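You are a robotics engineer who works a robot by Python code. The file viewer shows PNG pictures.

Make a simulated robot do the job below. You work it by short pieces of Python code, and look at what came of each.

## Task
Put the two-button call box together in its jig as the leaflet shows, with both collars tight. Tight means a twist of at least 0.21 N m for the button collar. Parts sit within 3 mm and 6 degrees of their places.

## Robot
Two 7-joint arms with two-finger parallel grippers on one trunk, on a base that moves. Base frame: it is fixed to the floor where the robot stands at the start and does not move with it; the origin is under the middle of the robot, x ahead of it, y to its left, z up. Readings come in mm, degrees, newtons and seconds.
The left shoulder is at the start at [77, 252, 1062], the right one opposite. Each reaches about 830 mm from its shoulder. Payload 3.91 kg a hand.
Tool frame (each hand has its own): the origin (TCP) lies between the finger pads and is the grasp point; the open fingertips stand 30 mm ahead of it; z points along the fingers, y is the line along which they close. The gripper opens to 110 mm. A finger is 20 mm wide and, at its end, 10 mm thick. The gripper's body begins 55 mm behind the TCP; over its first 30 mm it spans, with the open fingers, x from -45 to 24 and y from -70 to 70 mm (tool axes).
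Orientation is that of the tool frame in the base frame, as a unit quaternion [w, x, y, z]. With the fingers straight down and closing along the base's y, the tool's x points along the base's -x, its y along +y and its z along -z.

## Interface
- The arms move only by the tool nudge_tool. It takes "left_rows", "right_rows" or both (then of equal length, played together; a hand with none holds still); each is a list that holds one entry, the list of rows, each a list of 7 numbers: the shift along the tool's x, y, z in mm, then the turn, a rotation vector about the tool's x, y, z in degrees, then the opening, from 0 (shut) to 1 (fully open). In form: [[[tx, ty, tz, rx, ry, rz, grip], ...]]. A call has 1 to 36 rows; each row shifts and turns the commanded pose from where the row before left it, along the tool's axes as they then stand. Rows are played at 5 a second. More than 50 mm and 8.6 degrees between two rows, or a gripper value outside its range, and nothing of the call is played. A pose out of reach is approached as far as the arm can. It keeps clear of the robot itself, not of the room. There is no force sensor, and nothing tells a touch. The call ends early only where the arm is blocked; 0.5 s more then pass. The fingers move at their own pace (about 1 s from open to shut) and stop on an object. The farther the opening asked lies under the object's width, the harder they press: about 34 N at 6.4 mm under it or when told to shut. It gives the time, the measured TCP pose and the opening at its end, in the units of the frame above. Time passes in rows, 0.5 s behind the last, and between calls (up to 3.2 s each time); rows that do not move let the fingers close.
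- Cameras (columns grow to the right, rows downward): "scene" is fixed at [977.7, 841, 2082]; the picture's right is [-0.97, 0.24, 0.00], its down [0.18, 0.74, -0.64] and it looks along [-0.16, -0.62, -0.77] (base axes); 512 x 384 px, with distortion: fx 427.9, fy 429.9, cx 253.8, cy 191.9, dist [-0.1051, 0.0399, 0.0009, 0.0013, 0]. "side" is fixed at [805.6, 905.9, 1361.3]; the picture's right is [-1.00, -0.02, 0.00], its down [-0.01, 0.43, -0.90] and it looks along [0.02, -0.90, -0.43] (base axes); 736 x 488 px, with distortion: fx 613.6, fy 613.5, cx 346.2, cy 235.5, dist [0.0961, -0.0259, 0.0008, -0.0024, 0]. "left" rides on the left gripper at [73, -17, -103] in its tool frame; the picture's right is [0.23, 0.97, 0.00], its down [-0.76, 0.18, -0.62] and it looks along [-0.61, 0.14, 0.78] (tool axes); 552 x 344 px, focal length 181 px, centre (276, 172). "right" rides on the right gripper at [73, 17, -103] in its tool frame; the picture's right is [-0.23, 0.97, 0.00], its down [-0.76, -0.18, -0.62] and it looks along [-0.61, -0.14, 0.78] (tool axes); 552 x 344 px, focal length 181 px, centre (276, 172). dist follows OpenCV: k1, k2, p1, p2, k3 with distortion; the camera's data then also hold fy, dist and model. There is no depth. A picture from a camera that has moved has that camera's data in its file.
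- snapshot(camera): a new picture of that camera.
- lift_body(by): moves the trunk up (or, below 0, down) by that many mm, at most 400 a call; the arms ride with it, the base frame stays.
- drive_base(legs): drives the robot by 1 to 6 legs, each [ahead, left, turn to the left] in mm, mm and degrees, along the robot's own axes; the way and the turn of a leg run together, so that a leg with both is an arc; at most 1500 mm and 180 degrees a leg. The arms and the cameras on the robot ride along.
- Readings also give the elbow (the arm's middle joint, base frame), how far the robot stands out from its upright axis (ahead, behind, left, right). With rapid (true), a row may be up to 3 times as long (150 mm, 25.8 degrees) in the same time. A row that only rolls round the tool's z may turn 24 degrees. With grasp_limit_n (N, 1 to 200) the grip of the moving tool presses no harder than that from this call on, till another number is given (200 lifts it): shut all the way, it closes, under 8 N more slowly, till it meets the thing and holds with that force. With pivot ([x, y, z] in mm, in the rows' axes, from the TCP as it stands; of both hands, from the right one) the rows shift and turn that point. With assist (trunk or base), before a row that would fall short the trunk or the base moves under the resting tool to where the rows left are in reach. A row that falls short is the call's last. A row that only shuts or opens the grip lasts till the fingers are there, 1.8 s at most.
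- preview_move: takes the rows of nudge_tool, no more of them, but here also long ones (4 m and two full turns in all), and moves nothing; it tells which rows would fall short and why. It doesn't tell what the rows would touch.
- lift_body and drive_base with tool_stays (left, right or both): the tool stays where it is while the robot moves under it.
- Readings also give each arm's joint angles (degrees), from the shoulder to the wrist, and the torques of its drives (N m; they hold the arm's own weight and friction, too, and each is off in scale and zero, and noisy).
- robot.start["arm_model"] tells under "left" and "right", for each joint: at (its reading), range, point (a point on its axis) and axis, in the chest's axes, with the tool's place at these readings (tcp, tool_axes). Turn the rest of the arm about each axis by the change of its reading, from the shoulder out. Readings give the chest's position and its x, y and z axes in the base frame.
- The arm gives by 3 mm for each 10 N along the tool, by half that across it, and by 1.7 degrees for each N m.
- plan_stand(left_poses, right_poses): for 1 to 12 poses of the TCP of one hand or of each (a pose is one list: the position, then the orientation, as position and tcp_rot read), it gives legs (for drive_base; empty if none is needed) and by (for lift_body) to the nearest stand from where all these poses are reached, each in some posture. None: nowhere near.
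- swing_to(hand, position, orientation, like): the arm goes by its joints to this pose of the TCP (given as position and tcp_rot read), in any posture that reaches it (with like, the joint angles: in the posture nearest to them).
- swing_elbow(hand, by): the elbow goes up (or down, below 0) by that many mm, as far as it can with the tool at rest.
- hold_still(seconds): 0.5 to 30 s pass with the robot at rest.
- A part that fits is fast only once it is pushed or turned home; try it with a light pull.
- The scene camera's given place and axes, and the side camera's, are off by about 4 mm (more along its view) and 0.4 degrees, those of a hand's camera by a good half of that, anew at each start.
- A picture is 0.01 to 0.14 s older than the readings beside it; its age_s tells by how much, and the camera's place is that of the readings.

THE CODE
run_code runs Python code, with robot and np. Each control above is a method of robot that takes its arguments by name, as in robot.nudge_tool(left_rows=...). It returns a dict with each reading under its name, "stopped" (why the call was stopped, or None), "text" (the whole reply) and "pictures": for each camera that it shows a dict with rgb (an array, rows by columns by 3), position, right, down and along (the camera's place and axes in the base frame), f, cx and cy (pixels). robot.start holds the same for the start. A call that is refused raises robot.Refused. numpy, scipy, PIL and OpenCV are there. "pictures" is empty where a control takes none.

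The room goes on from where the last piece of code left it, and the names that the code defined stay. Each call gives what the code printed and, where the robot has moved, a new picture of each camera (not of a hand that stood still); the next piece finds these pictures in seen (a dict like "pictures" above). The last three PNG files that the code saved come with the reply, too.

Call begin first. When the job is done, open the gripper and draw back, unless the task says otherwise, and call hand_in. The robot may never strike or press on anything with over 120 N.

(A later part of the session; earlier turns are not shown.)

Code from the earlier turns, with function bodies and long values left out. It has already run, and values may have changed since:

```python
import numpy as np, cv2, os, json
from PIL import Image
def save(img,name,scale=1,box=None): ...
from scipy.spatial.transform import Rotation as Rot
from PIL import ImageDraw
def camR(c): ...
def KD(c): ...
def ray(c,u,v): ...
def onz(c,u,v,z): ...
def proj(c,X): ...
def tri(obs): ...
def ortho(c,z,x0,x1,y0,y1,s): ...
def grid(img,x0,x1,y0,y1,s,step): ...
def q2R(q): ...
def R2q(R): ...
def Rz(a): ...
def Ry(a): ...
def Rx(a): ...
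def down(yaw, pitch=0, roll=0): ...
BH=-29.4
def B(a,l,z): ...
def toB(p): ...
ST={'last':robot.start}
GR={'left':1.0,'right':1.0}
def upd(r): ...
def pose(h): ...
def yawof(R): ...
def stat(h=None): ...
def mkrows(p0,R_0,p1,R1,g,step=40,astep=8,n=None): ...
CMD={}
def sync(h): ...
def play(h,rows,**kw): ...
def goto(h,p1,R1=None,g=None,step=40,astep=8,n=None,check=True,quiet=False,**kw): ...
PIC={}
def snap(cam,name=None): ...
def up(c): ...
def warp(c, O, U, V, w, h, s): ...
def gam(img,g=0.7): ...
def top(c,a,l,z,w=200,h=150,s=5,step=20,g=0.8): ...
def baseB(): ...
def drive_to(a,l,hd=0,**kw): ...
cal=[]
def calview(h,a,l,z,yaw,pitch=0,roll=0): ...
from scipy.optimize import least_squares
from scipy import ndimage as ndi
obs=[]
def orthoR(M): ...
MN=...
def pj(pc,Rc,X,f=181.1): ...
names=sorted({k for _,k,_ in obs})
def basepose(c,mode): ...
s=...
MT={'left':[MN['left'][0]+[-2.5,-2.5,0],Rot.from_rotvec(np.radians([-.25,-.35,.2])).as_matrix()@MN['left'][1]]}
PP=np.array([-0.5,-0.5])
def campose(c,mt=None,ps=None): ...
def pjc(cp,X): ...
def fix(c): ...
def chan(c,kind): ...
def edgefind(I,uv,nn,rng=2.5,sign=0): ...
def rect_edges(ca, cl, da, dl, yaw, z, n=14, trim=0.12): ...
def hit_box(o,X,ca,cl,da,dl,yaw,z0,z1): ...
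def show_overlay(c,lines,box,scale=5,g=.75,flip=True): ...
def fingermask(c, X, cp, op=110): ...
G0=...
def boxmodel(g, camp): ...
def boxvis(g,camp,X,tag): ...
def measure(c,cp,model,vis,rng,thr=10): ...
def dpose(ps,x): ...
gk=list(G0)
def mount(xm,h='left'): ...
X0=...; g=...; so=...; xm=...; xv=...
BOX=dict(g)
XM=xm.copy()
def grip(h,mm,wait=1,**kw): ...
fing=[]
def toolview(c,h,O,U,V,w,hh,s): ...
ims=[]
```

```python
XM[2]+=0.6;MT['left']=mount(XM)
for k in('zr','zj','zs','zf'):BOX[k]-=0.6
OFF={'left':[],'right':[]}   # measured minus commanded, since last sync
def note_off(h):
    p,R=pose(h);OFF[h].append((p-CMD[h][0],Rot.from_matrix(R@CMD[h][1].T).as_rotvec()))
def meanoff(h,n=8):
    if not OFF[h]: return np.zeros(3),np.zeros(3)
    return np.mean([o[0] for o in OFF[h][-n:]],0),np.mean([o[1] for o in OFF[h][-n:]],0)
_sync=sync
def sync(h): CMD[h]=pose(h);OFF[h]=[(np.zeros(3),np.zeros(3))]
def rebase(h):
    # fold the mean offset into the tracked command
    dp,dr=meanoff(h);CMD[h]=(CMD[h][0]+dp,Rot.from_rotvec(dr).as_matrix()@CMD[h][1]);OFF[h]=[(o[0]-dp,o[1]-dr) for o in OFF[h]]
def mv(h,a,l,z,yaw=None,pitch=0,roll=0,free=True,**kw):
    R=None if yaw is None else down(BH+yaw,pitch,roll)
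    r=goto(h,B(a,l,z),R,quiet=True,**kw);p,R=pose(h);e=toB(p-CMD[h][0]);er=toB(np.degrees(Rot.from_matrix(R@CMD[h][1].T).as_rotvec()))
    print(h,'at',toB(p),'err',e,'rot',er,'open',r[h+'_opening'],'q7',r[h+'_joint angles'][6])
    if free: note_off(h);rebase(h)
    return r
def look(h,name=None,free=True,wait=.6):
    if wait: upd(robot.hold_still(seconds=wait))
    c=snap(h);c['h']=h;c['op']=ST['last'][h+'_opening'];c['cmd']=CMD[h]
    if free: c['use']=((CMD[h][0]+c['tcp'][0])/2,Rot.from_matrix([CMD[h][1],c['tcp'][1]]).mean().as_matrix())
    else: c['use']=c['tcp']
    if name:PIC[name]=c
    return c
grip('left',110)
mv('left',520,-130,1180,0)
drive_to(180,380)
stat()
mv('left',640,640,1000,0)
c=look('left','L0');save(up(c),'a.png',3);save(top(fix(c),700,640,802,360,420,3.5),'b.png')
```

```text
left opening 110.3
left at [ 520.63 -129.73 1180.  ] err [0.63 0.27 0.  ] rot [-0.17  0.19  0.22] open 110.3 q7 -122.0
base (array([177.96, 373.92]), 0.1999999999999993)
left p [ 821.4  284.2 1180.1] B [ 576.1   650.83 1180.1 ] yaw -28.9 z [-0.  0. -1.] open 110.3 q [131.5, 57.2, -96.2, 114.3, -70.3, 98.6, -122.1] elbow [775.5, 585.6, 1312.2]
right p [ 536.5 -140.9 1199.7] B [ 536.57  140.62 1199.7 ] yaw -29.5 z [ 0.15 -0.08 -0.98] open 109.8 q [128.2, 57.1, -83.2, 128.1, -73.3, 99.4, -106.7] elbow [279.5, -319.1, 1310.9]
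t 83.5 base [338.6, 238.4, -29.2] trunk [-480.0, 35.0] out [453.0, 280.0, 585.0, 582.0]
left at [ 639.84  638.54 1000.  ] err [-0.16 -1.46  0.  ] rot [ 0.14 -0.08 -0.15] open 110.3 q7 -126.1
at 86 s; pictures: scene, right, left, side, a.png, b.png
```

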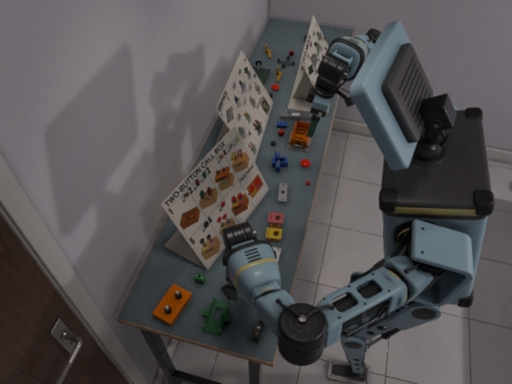

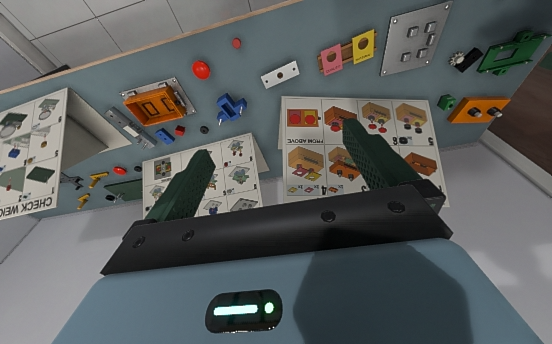

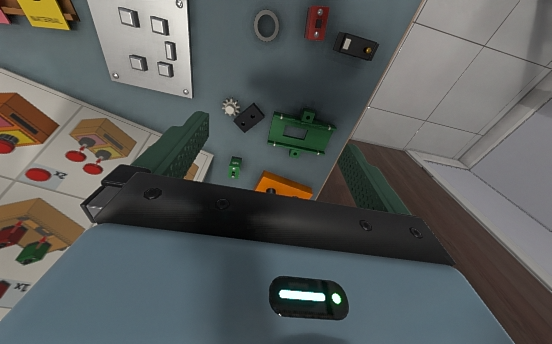

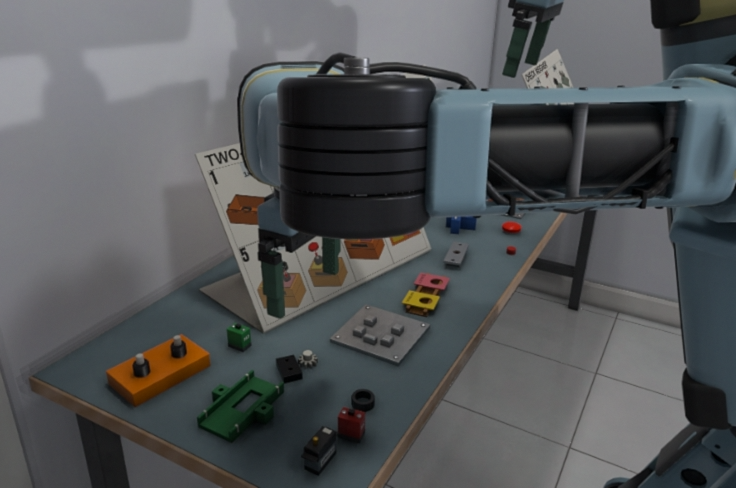

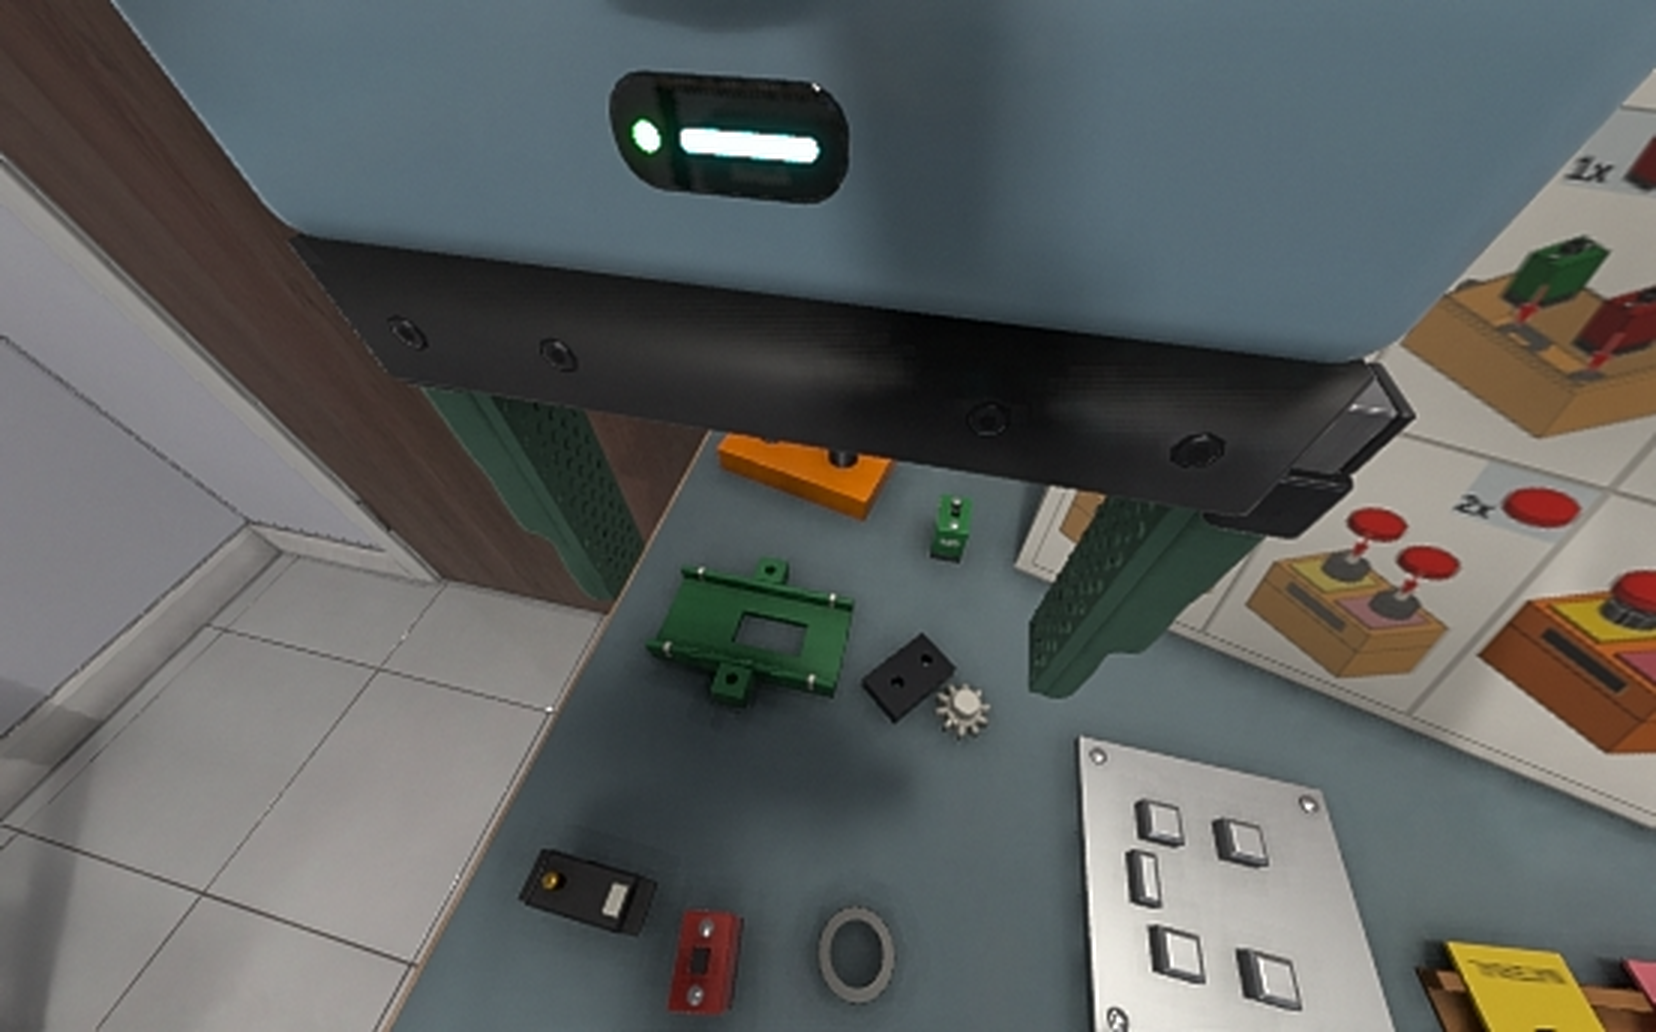

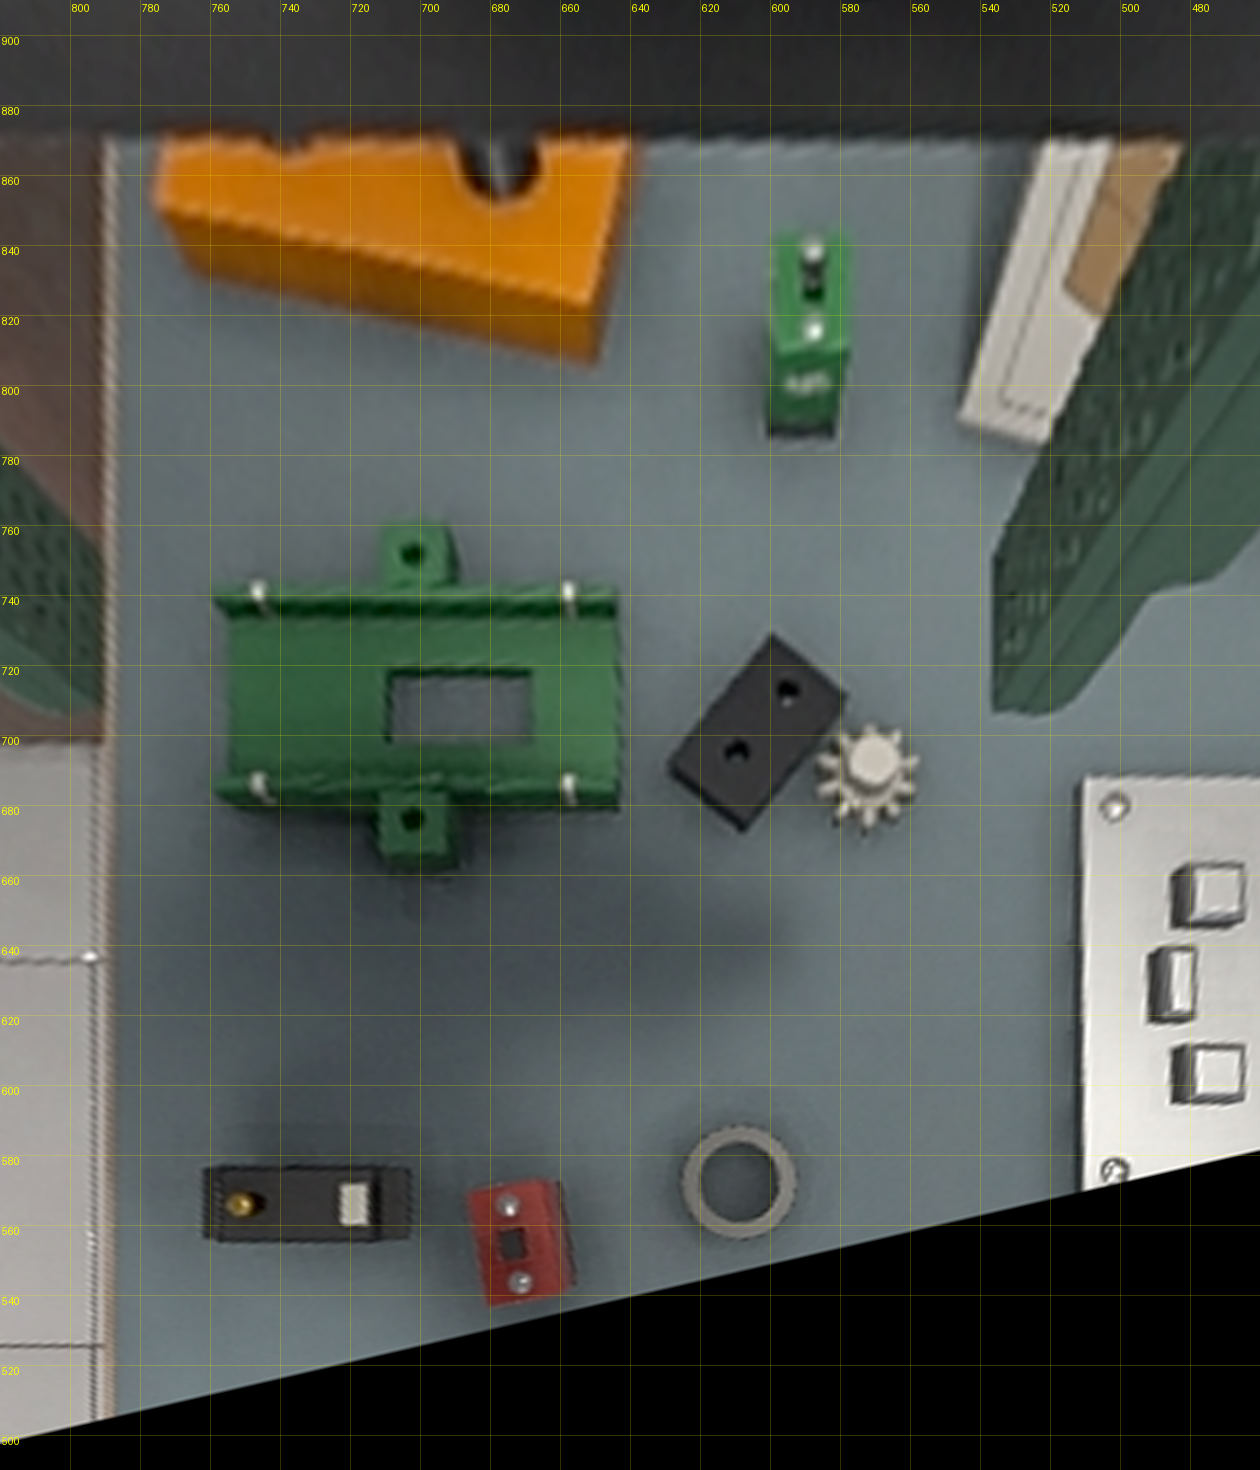

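```python
t,Rm=MT['left']
def tray(u,v):
    d=Rm@np.array([(u-276-PP[0])/181.1,(v-172-PP[1])/181.1,1]);return d
for u,v in[(138,172.5),(418,217),(96,222),(455,265),(100,224),(440,265),(0,318),(515,343)]:
    d=tray(u,v);print((u,v),t+d*(24-t[0])/d[0], t+d*(30-t[0])/d[0])
mv('left',730,630,960,0)
c=look('left','L1');save(up(c),'a.png',3)
mv('left',740,600,900,0)
c=look('left','L2');save(up(c),'b.png',3)
s_=snap('side');save(gam(s_['rgb']),'c.png',4,(120,90,420,380))
```

```text
(138, 172.5) [ 24.   -53.46 -56.97] [ 30.   -48.9  -62.92]
(418, 217) [ 24.    51.65 -56.28] [ 30.    42.43 -62.32]
(96, 222) [ 24.   -52.55 -75.75] [ 30.   -48.11 -79.24]
(455, 265) [ 24.    52.1  -75.27] [ 30.    42.82 -78.82]
(100, 224) [ 24.   -51.42 -76.14] [ 30.   -47.13 -79.57]
(440, 265) [ 24.    45.77 -75.91] [ 30.    37.32 -79.38]
(0, 318) [ 24.   -53.56 -94.27] [ 30.   -48.99 -95.33]
(515, 343) [ 24.   52.5 -93.9] [ 30.    43.16 -95.  ]
left at [730.03 630.24 960.  ] err [0.03 0.24 0.  ] rot [ 0.19  0.17 -0.03] open 110.3 q7 -138.3
left at [740.65 599.38 899.5 ] err [ 0.65 -0.62 -0.5 ] rot [0.11 0.03 0.08] open 110.3 q7 -137.9
at 89 s; pictures: scene, left, side, a.png, b.png, c.png
```

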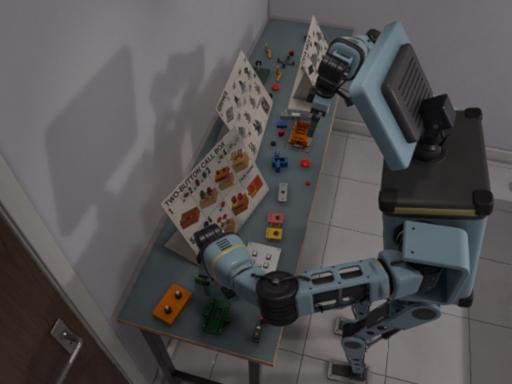

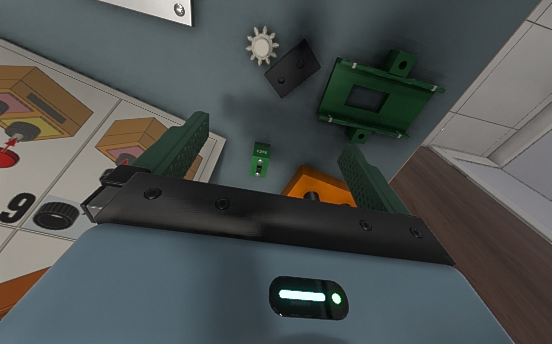

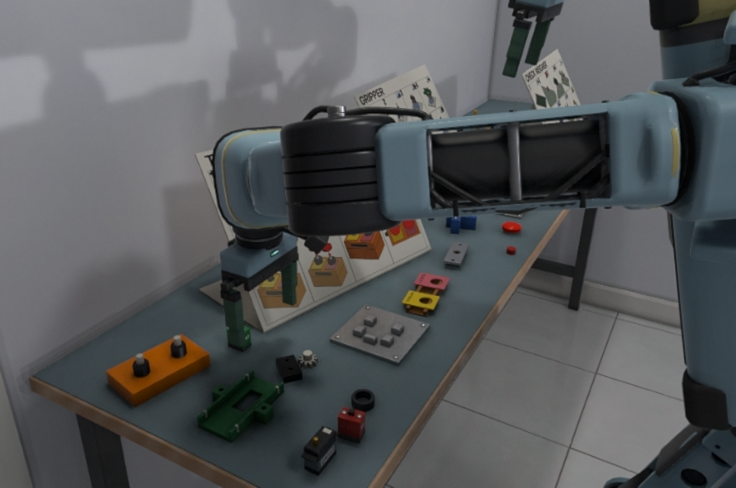

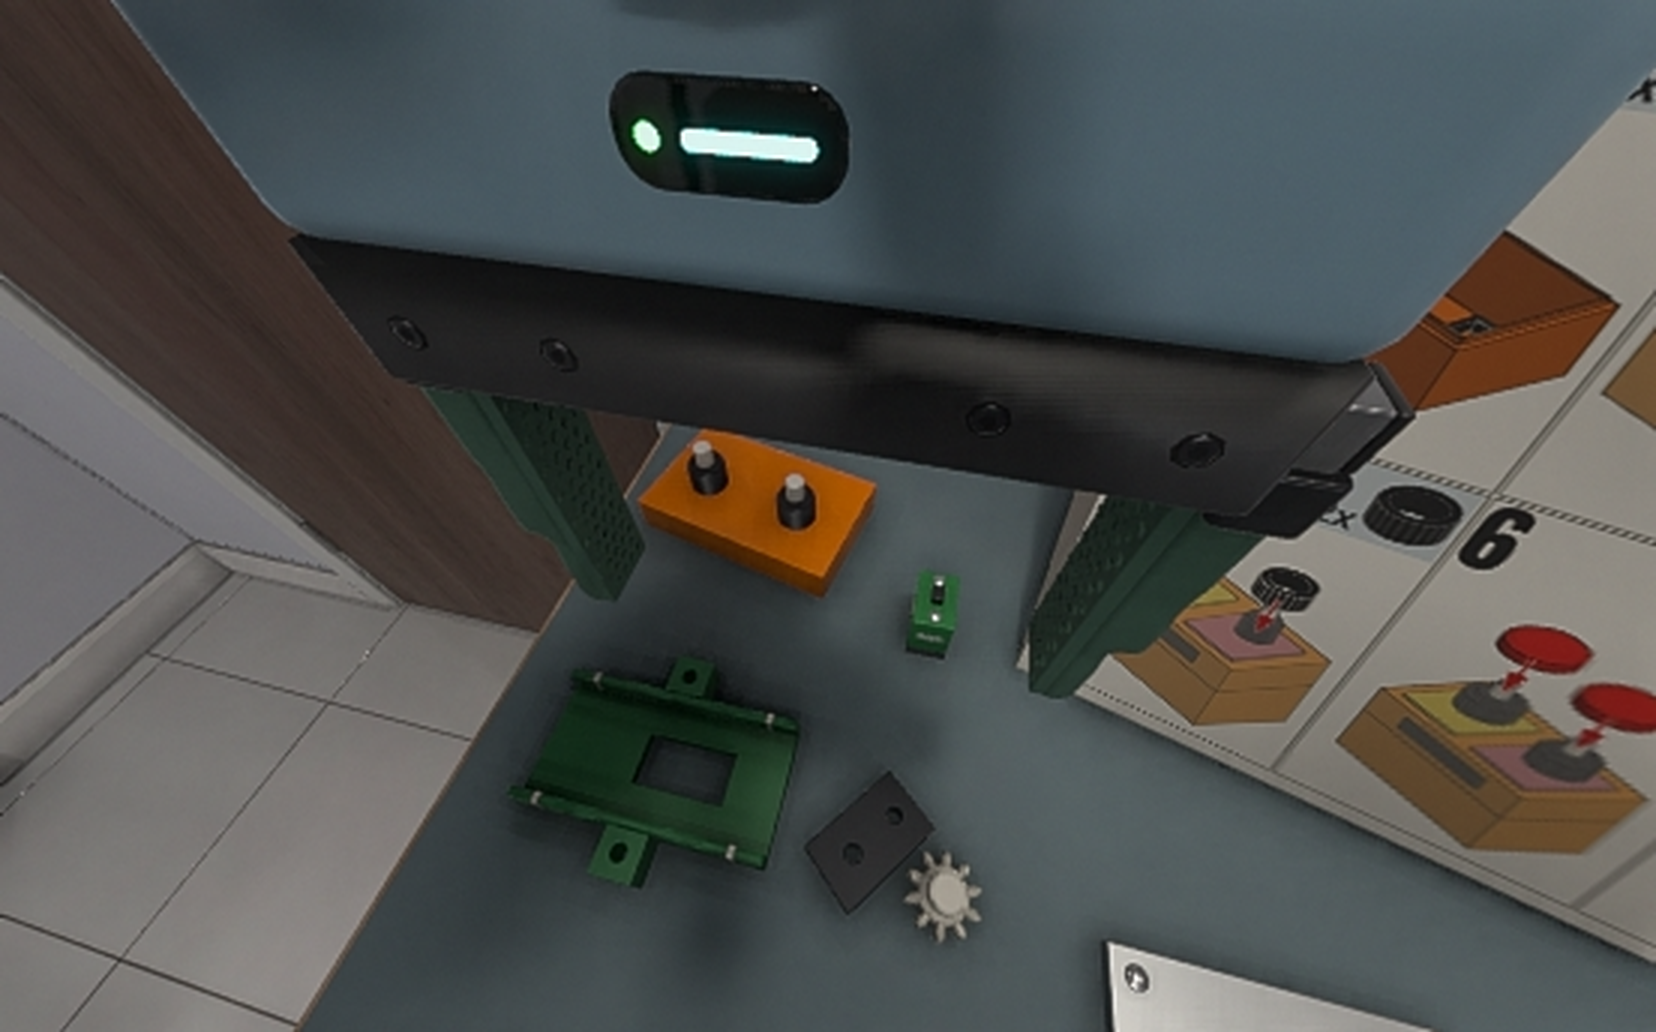

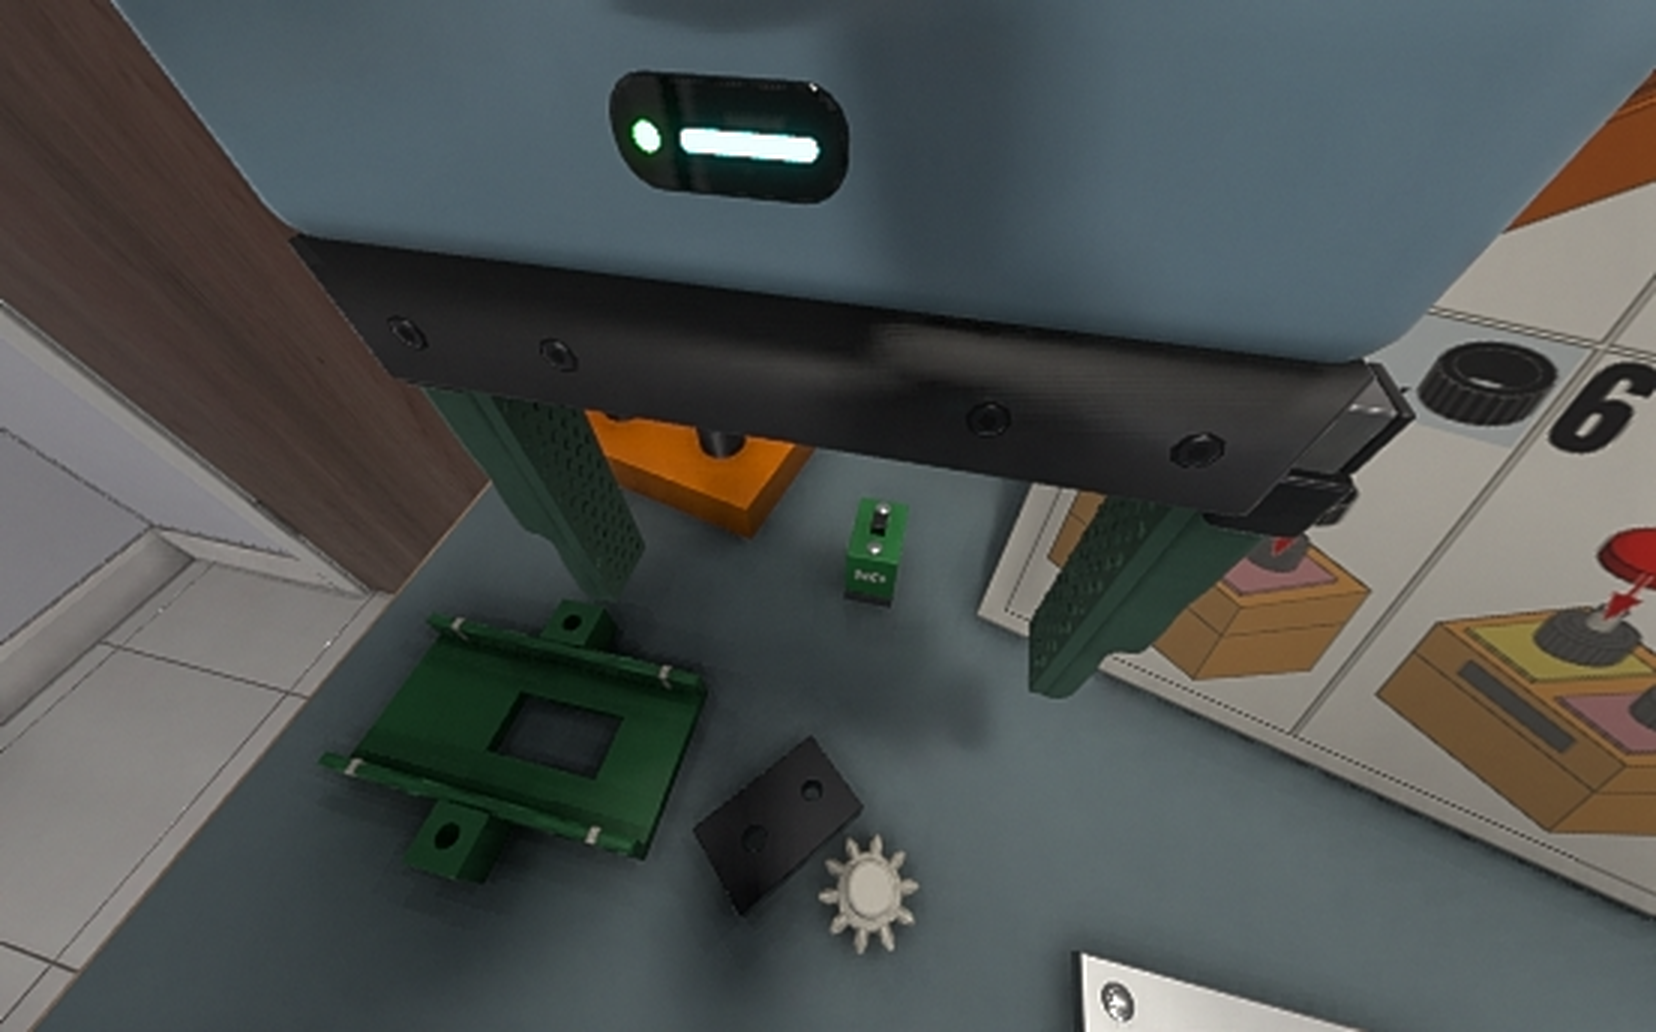

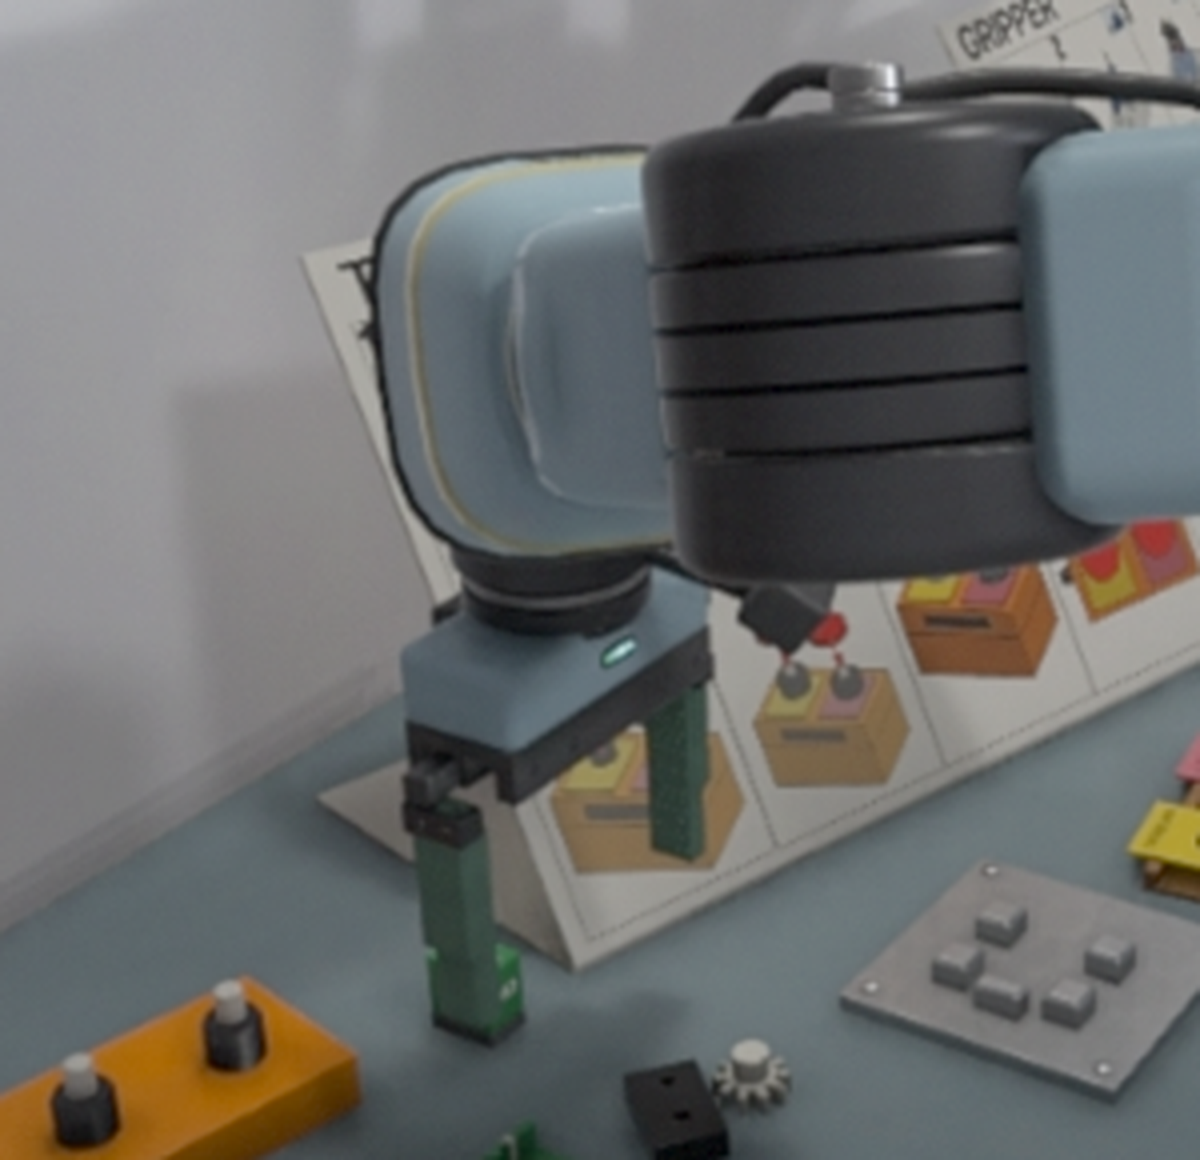

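```python
grip('left',50)
mv('left',790,597,905,0);look('left','L3')
mv('left',780,620,890,25);look('left','L4')
ims=[top(fix(PIC[k]),800,591,832,70,70,6,10) for k in('L1','L2','L3','L4')]
ims2=[top(fix(PIC[k]),800,591,800,70,70,6,10) for k in('L1','L2','L3','L4')]
save(np.vstack([np.hstack(ims),np.hstack(ims2)]),'a.png')
```

```text
left opening 49.9
left at [790.02 596.9  905.1 ] err [ 0.02 -0.1   0.1 ] rot [-0.03  0.11 -0.03] open 49.9 q7 -148.7
left at [780.83 620.76 889.5 ] err [ 0.83  0.76 -0.5 ] rot [-0.36 -0.06 -0.19] open 49.9 q7 -124.3
at 93 s; pictures: scene, left, side, a.png
```

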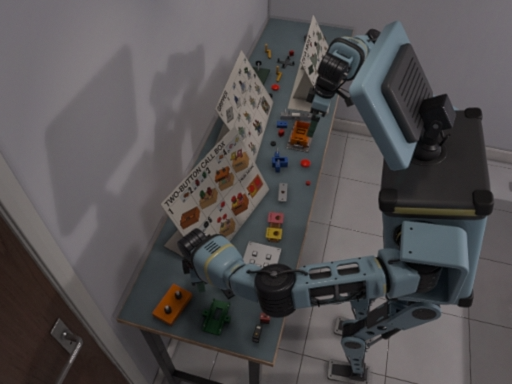

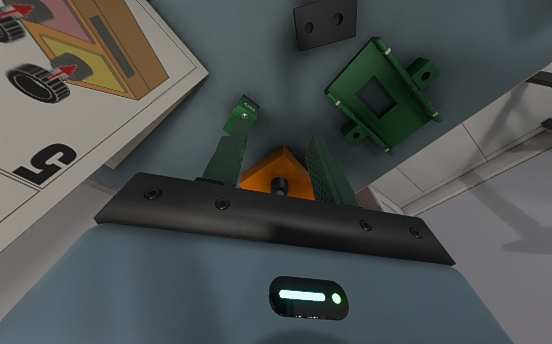

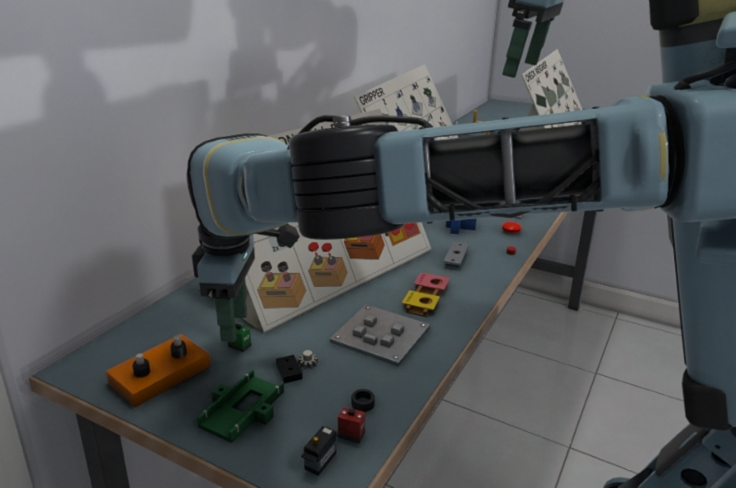

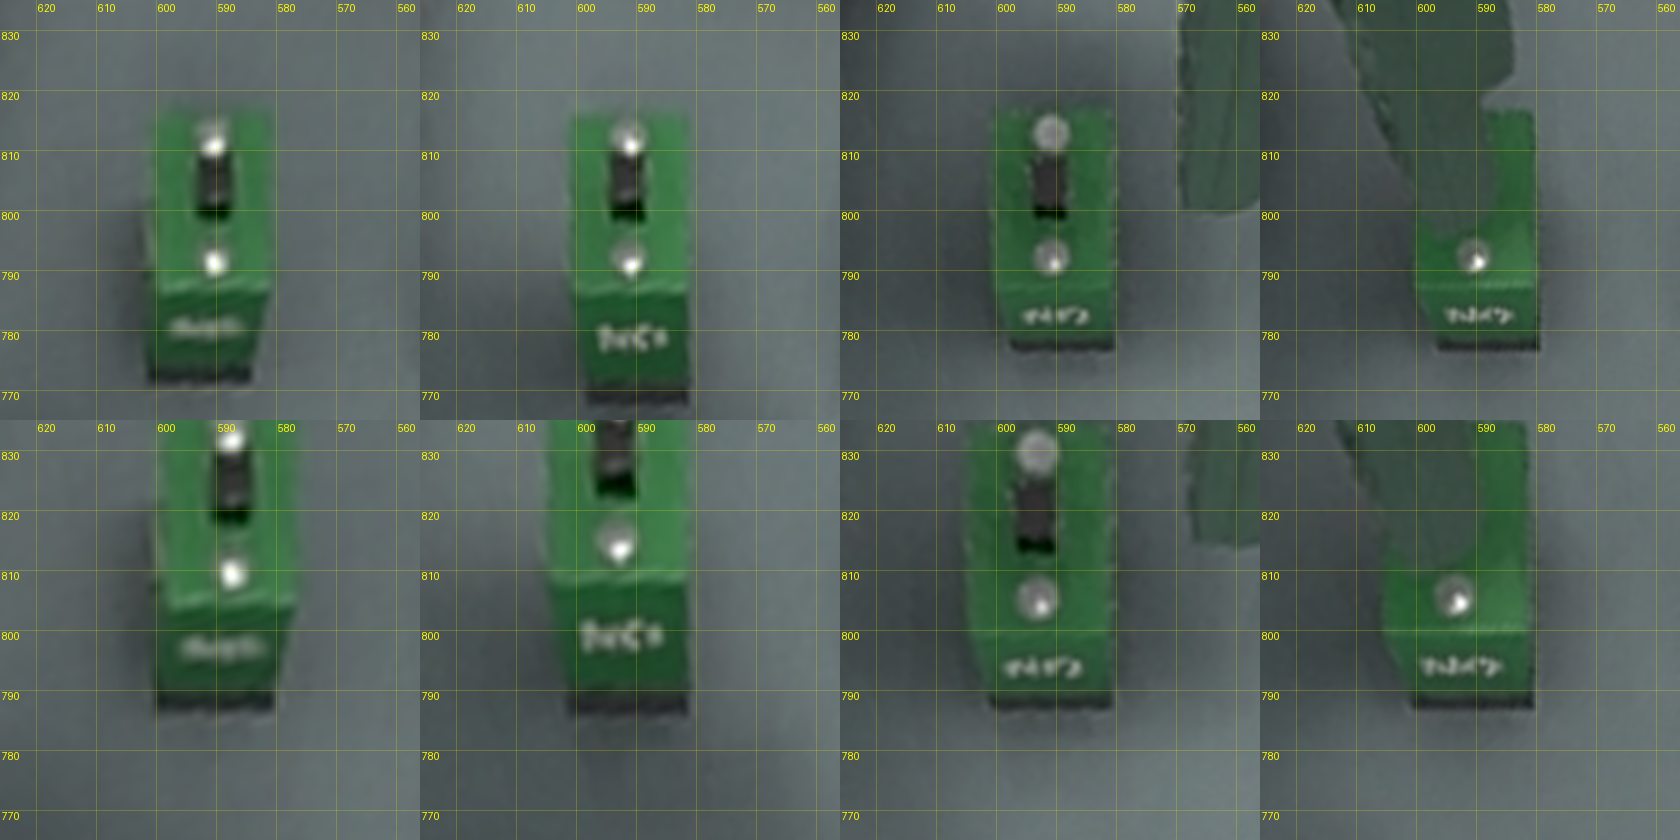

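```python
mv('left',801.7,591,890,0,g=36/110)
mv('left',801.7,591,846,0,step=15)
c=look('left','G0')
grip('left',0)
c2=look('left','G1')
def tv(c,O,U,V,w,hh,s,g=.7,step=5):
    im=Image.fromarray(gam(toolview(c,c['h'],O,U,V,w,hh,s),g));d=ImageDraw.Draw(im,'RGBA')
    ou=np.dot(O,U);ov=np.dot(O,V);su=np.sum(U);sv=np.sum(V)
    for x in np.arange(np.ceil((ou-w/2)/step)*step,ou+w/2,step):
        u=(x-ou+w/2)*s;d.line([(u,0),(u,im.height)],fill=(255,255,0,110 if x==0 else 45))
        if x%10==0:d.text((u+2,2),str(int(x*su)),fill=(255,255,0,255))
    for x in np.arange(np.ceil((ov-hh/2)/step)*step,ov+hh/2,step):
        v=(x-ov+hh/2)*s;d.line([(0,v),(im.width,v)],fill=(255,255,0,110 if x==0 else 45))
        if x%10==0:d.text((2,v),str(int(x*sv)),fill=(255,255,0,255))
    return np.array(im)
def tvz(c,z,w=60,hh=70,s=8,x0=5,y0=0,**k): return tv(c,np.array([x0,y0,z]),np.array([0,-1,0]),np.array([1,0,0]),w,hh,s,**k)
save(np.hstack([tvz(c,14),tvz(c2,14),tvz(c2,46)]),'a.png')
```

```text
left at [801.91 591.08 888.7 ] err [ 0.21  0.08 -1.3 ] rot [-0.47 -0.01  0.11] open 35.8 q7 -152.7
left at [802.13 591.09 844.6 ] err [ 0.43  0.09 -1.4 ] rot [-0.47 -0.01  0.11] open 35.8 q7 -156.7
left opening 19.0
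at 97 s; pictures: scene, left, side, a.png
```

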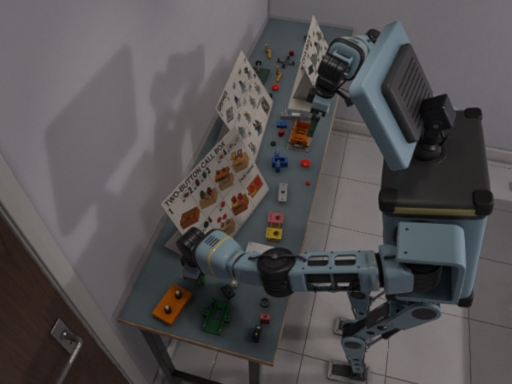

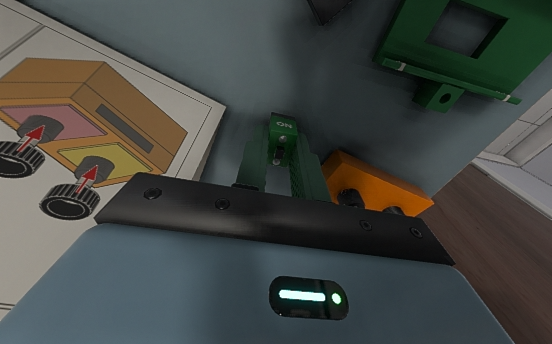

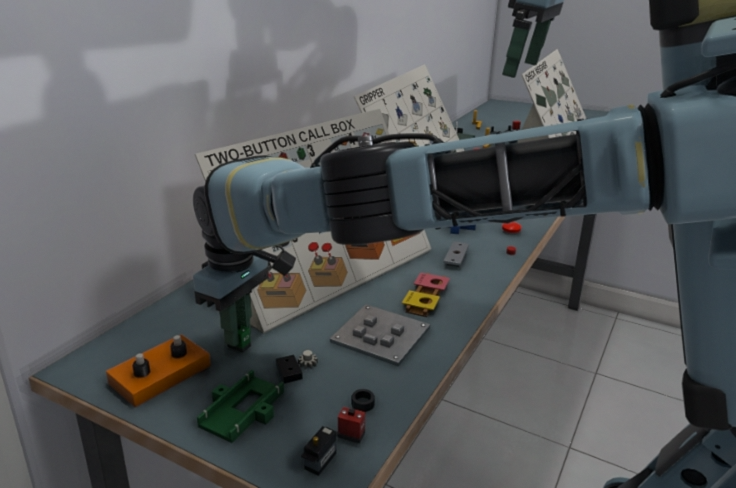

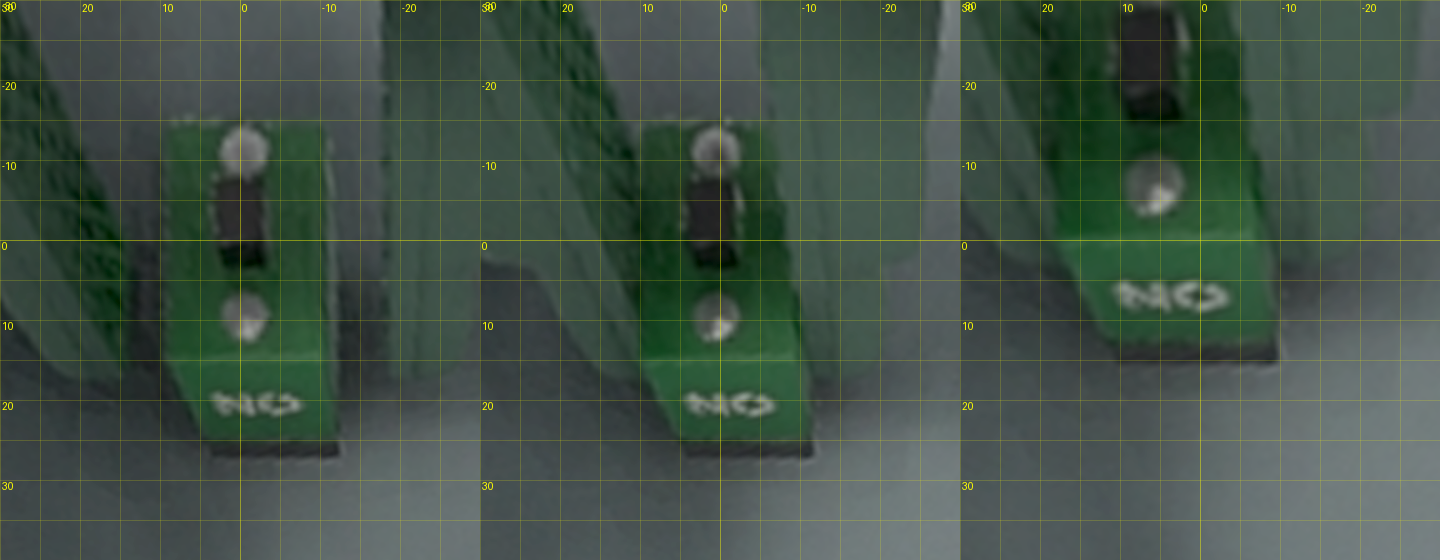

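```python
mv('left',795,597,900,0,step=20)
mv('left',600,610,1020,0)
drive_to(120,-400)
mv('left',622,-158.3,930,0)
c=look('left','G2')
def refit_box(cs,g=None,verbose=True,extra=None):
    g=dict(g or BOX);x=np.zeros(4)
    def G(x):
        d=dict(g);d['a']+=x[0];d['l']+=x[1];d['yaw']+=x[3]
        for k in('zr','zj','zs','zf'):d[k]+=x[2]
        return d
    cps=[campose(c) for c in cs]
    for rng in(3.5,2.5,1.5):
        gg=G(x);Ms=[measure(c,cp,boxmodel(gg,cp[0]),lambda X,t:boxvis(gg,cp[0],X,t)&(extra(c,cp,X,t) if extra else True),rng) for c,cp in zip(cs,cps)]
        def res(x):
            return np.concatenate([((pjc(cp,X)-q)*nn).sum(1)[ok] for cp,M in zip(cps,Ms) for (X,*_),(ok,q,nn) in zip(boxmodel(G(x),cp[0]),M)])
        so=least_squares(res,x,loss='cauchy',f_scale=.3);x=so.x
    if verbose:print('box shift a,l,z,yaw',x,'n',len(so.fun),'med',np.median(np.abs(so.fun)).round(2))
    return G(x)
b=refit_box([c])
save(up(c),'a.png',3)
save(np.hstack([tvz(c,14),tvz(c,46)]),'b.png')
```

```text
left at [794.63 597.08 899.6 ] err [-0.37  0.08 -0.4 ] rot [0.11 0.03 0.22] open 19.0 q7 -150.2
left at [ 598.22  611.98 1020.  ] err [-1.78  1.98  0.  ] rot [0.11 0.03 0.22] open 19.0 q7 -116.8
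base (array([ 122.94, -405.58]), 0.6999999999999993)
left at [ 621.86 -158.43  929.8 ] err [-0.14 -0.13 -0.2 ] rot [-0.08 -0.14 -0.15] open 19.0 q7 -128.4
box shift a,l,z,yaw [ 1.11  0.92 -0.57  0.07] n 190 med 0.12
at 110 s; pictures: scene, right, left, side, a.png, b.png
```

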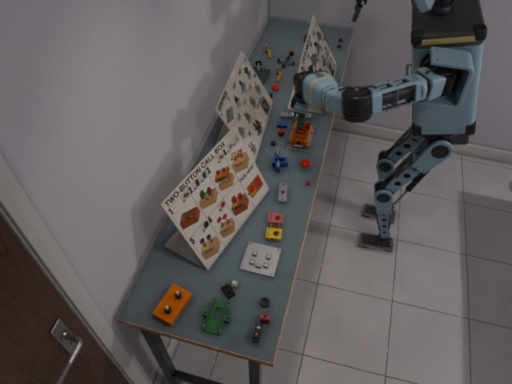

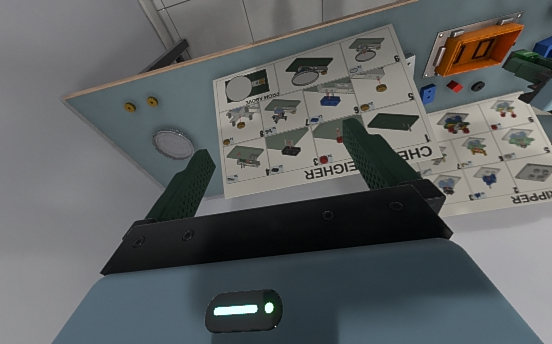

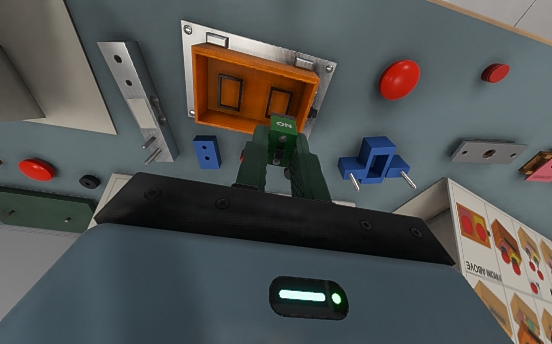

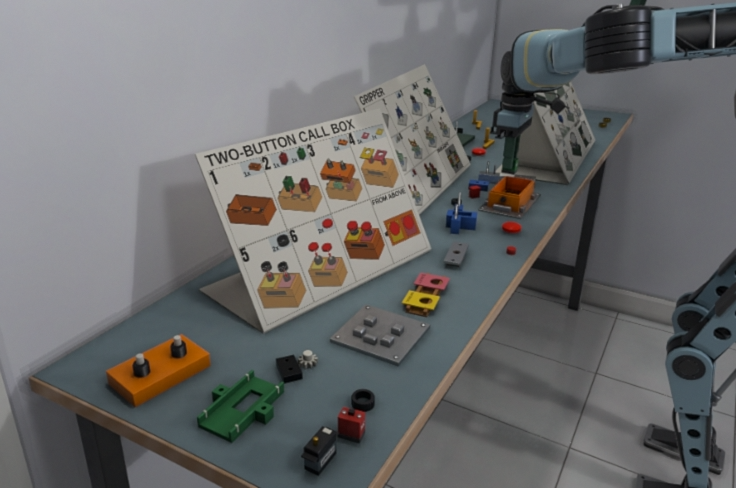

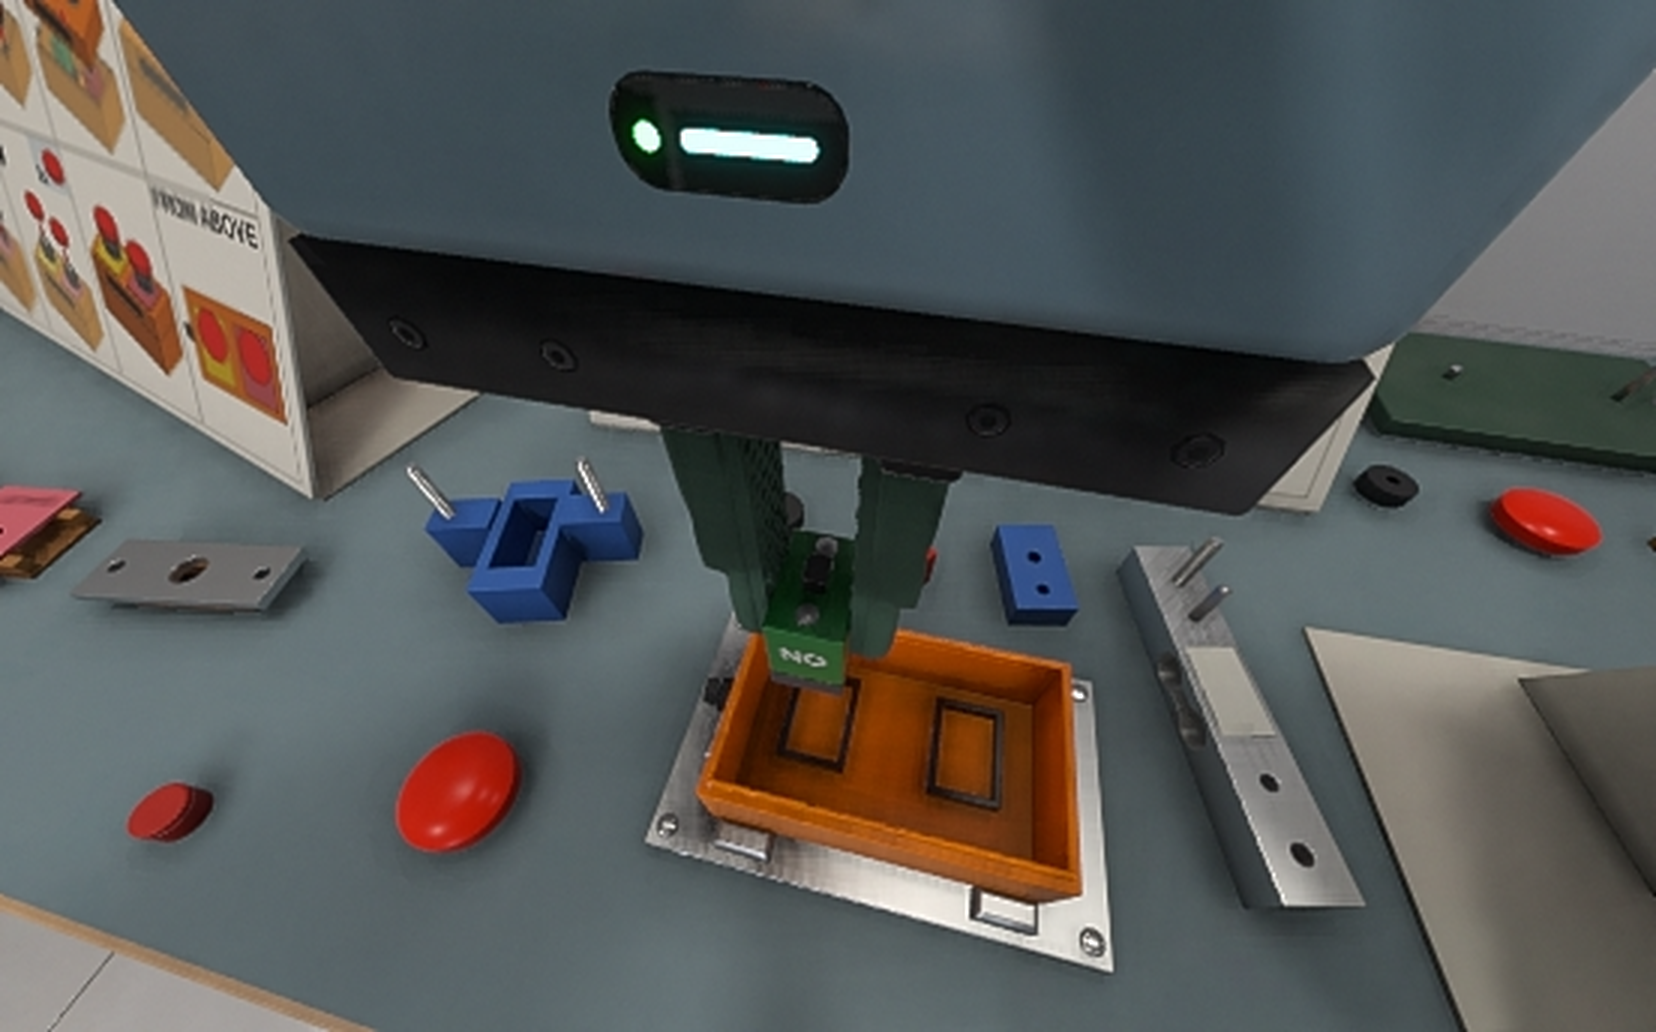

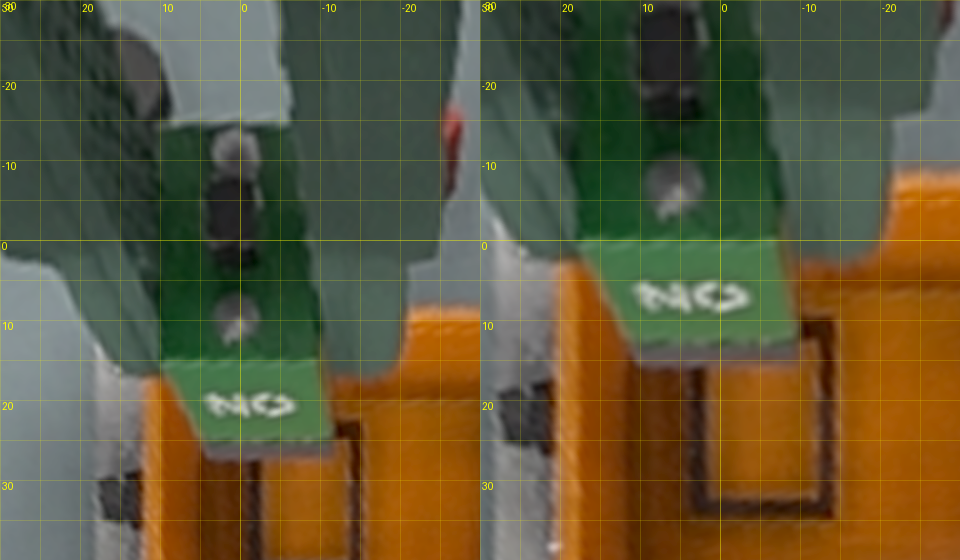

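```python
def heldmask(lo,hi):
    def f(c,cp,X,tag):
        p,R=c['use'];o=(cp[0]-p)@R;d=(X-cp[0])@R
        t1=(np.array(lo)-o)/d;t2=(np.array(hi)-o)/d
        tn=np.minimum(t1,t2).max(1);tf=np.maximum(t1,t2).min(1);return ~((tn<tf)&(tn<1))
    return f
blk=heldmask((-18,-13,5),(18,13,48))
def sock(b,s): return np.array([b['a'],b['l'],0])+Rz(b['yaw'])@[b['sa'],s*b['sp']/2,0]
for z in(895,875,863):
    mv('left',623.5,-158.0,z,0,step=15);c=look('left','G%d'%z);b=refit_box([c],extra=blk);print('socket in tool',(B(*sock(b,1)[:2],b['zs'])-c['use'][0])@c['use'][1])
save(np.hstack([tvz(PIC['G875'],60),tvz(c,46),tvz(c,49)]),'b.png')
save(gam(up(c)),'a.png',7,(200,150,380,290))
```

```text
left at [ 623.41 -158.13  895.  ] err [-0.09 -0.13  0.  ] rot [-0.08 -0.14 -0.15] open 19.0 q7 -129.0
box shift a,l,z,yaw [-0.22  0.71  0.19  0.08] n 151 med 0.13
socket in tool [ 1.79  0.48 80.89]
left at [ 622.94 -158.51  875.7 ] err [-0.56 -0.51  0.7 ] rot [ 0.03 -0.11 -0.15] open 19.0 q7 -129.2
box shift a,l,z,yaw [0.22 0.38 0.54 0.06] n 143 med 0.14
socket in tool [ 1.1   0.4  61.12]
left at [ 623.45 -159.83  861.6 ] err [-0.05 -1.83 -1.4 ] rot [-0.08 -0.14 -0.15] open 19.0 q7 -129.5
box shift a,l,z,yaw [ 0.09 -0.41 -0.14 -0.01] n 131 med 0.15
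socket in tool [ 1.32  0.36 48.37]
at 114 s; pictures: scene, left, side, b.png, a.png
```

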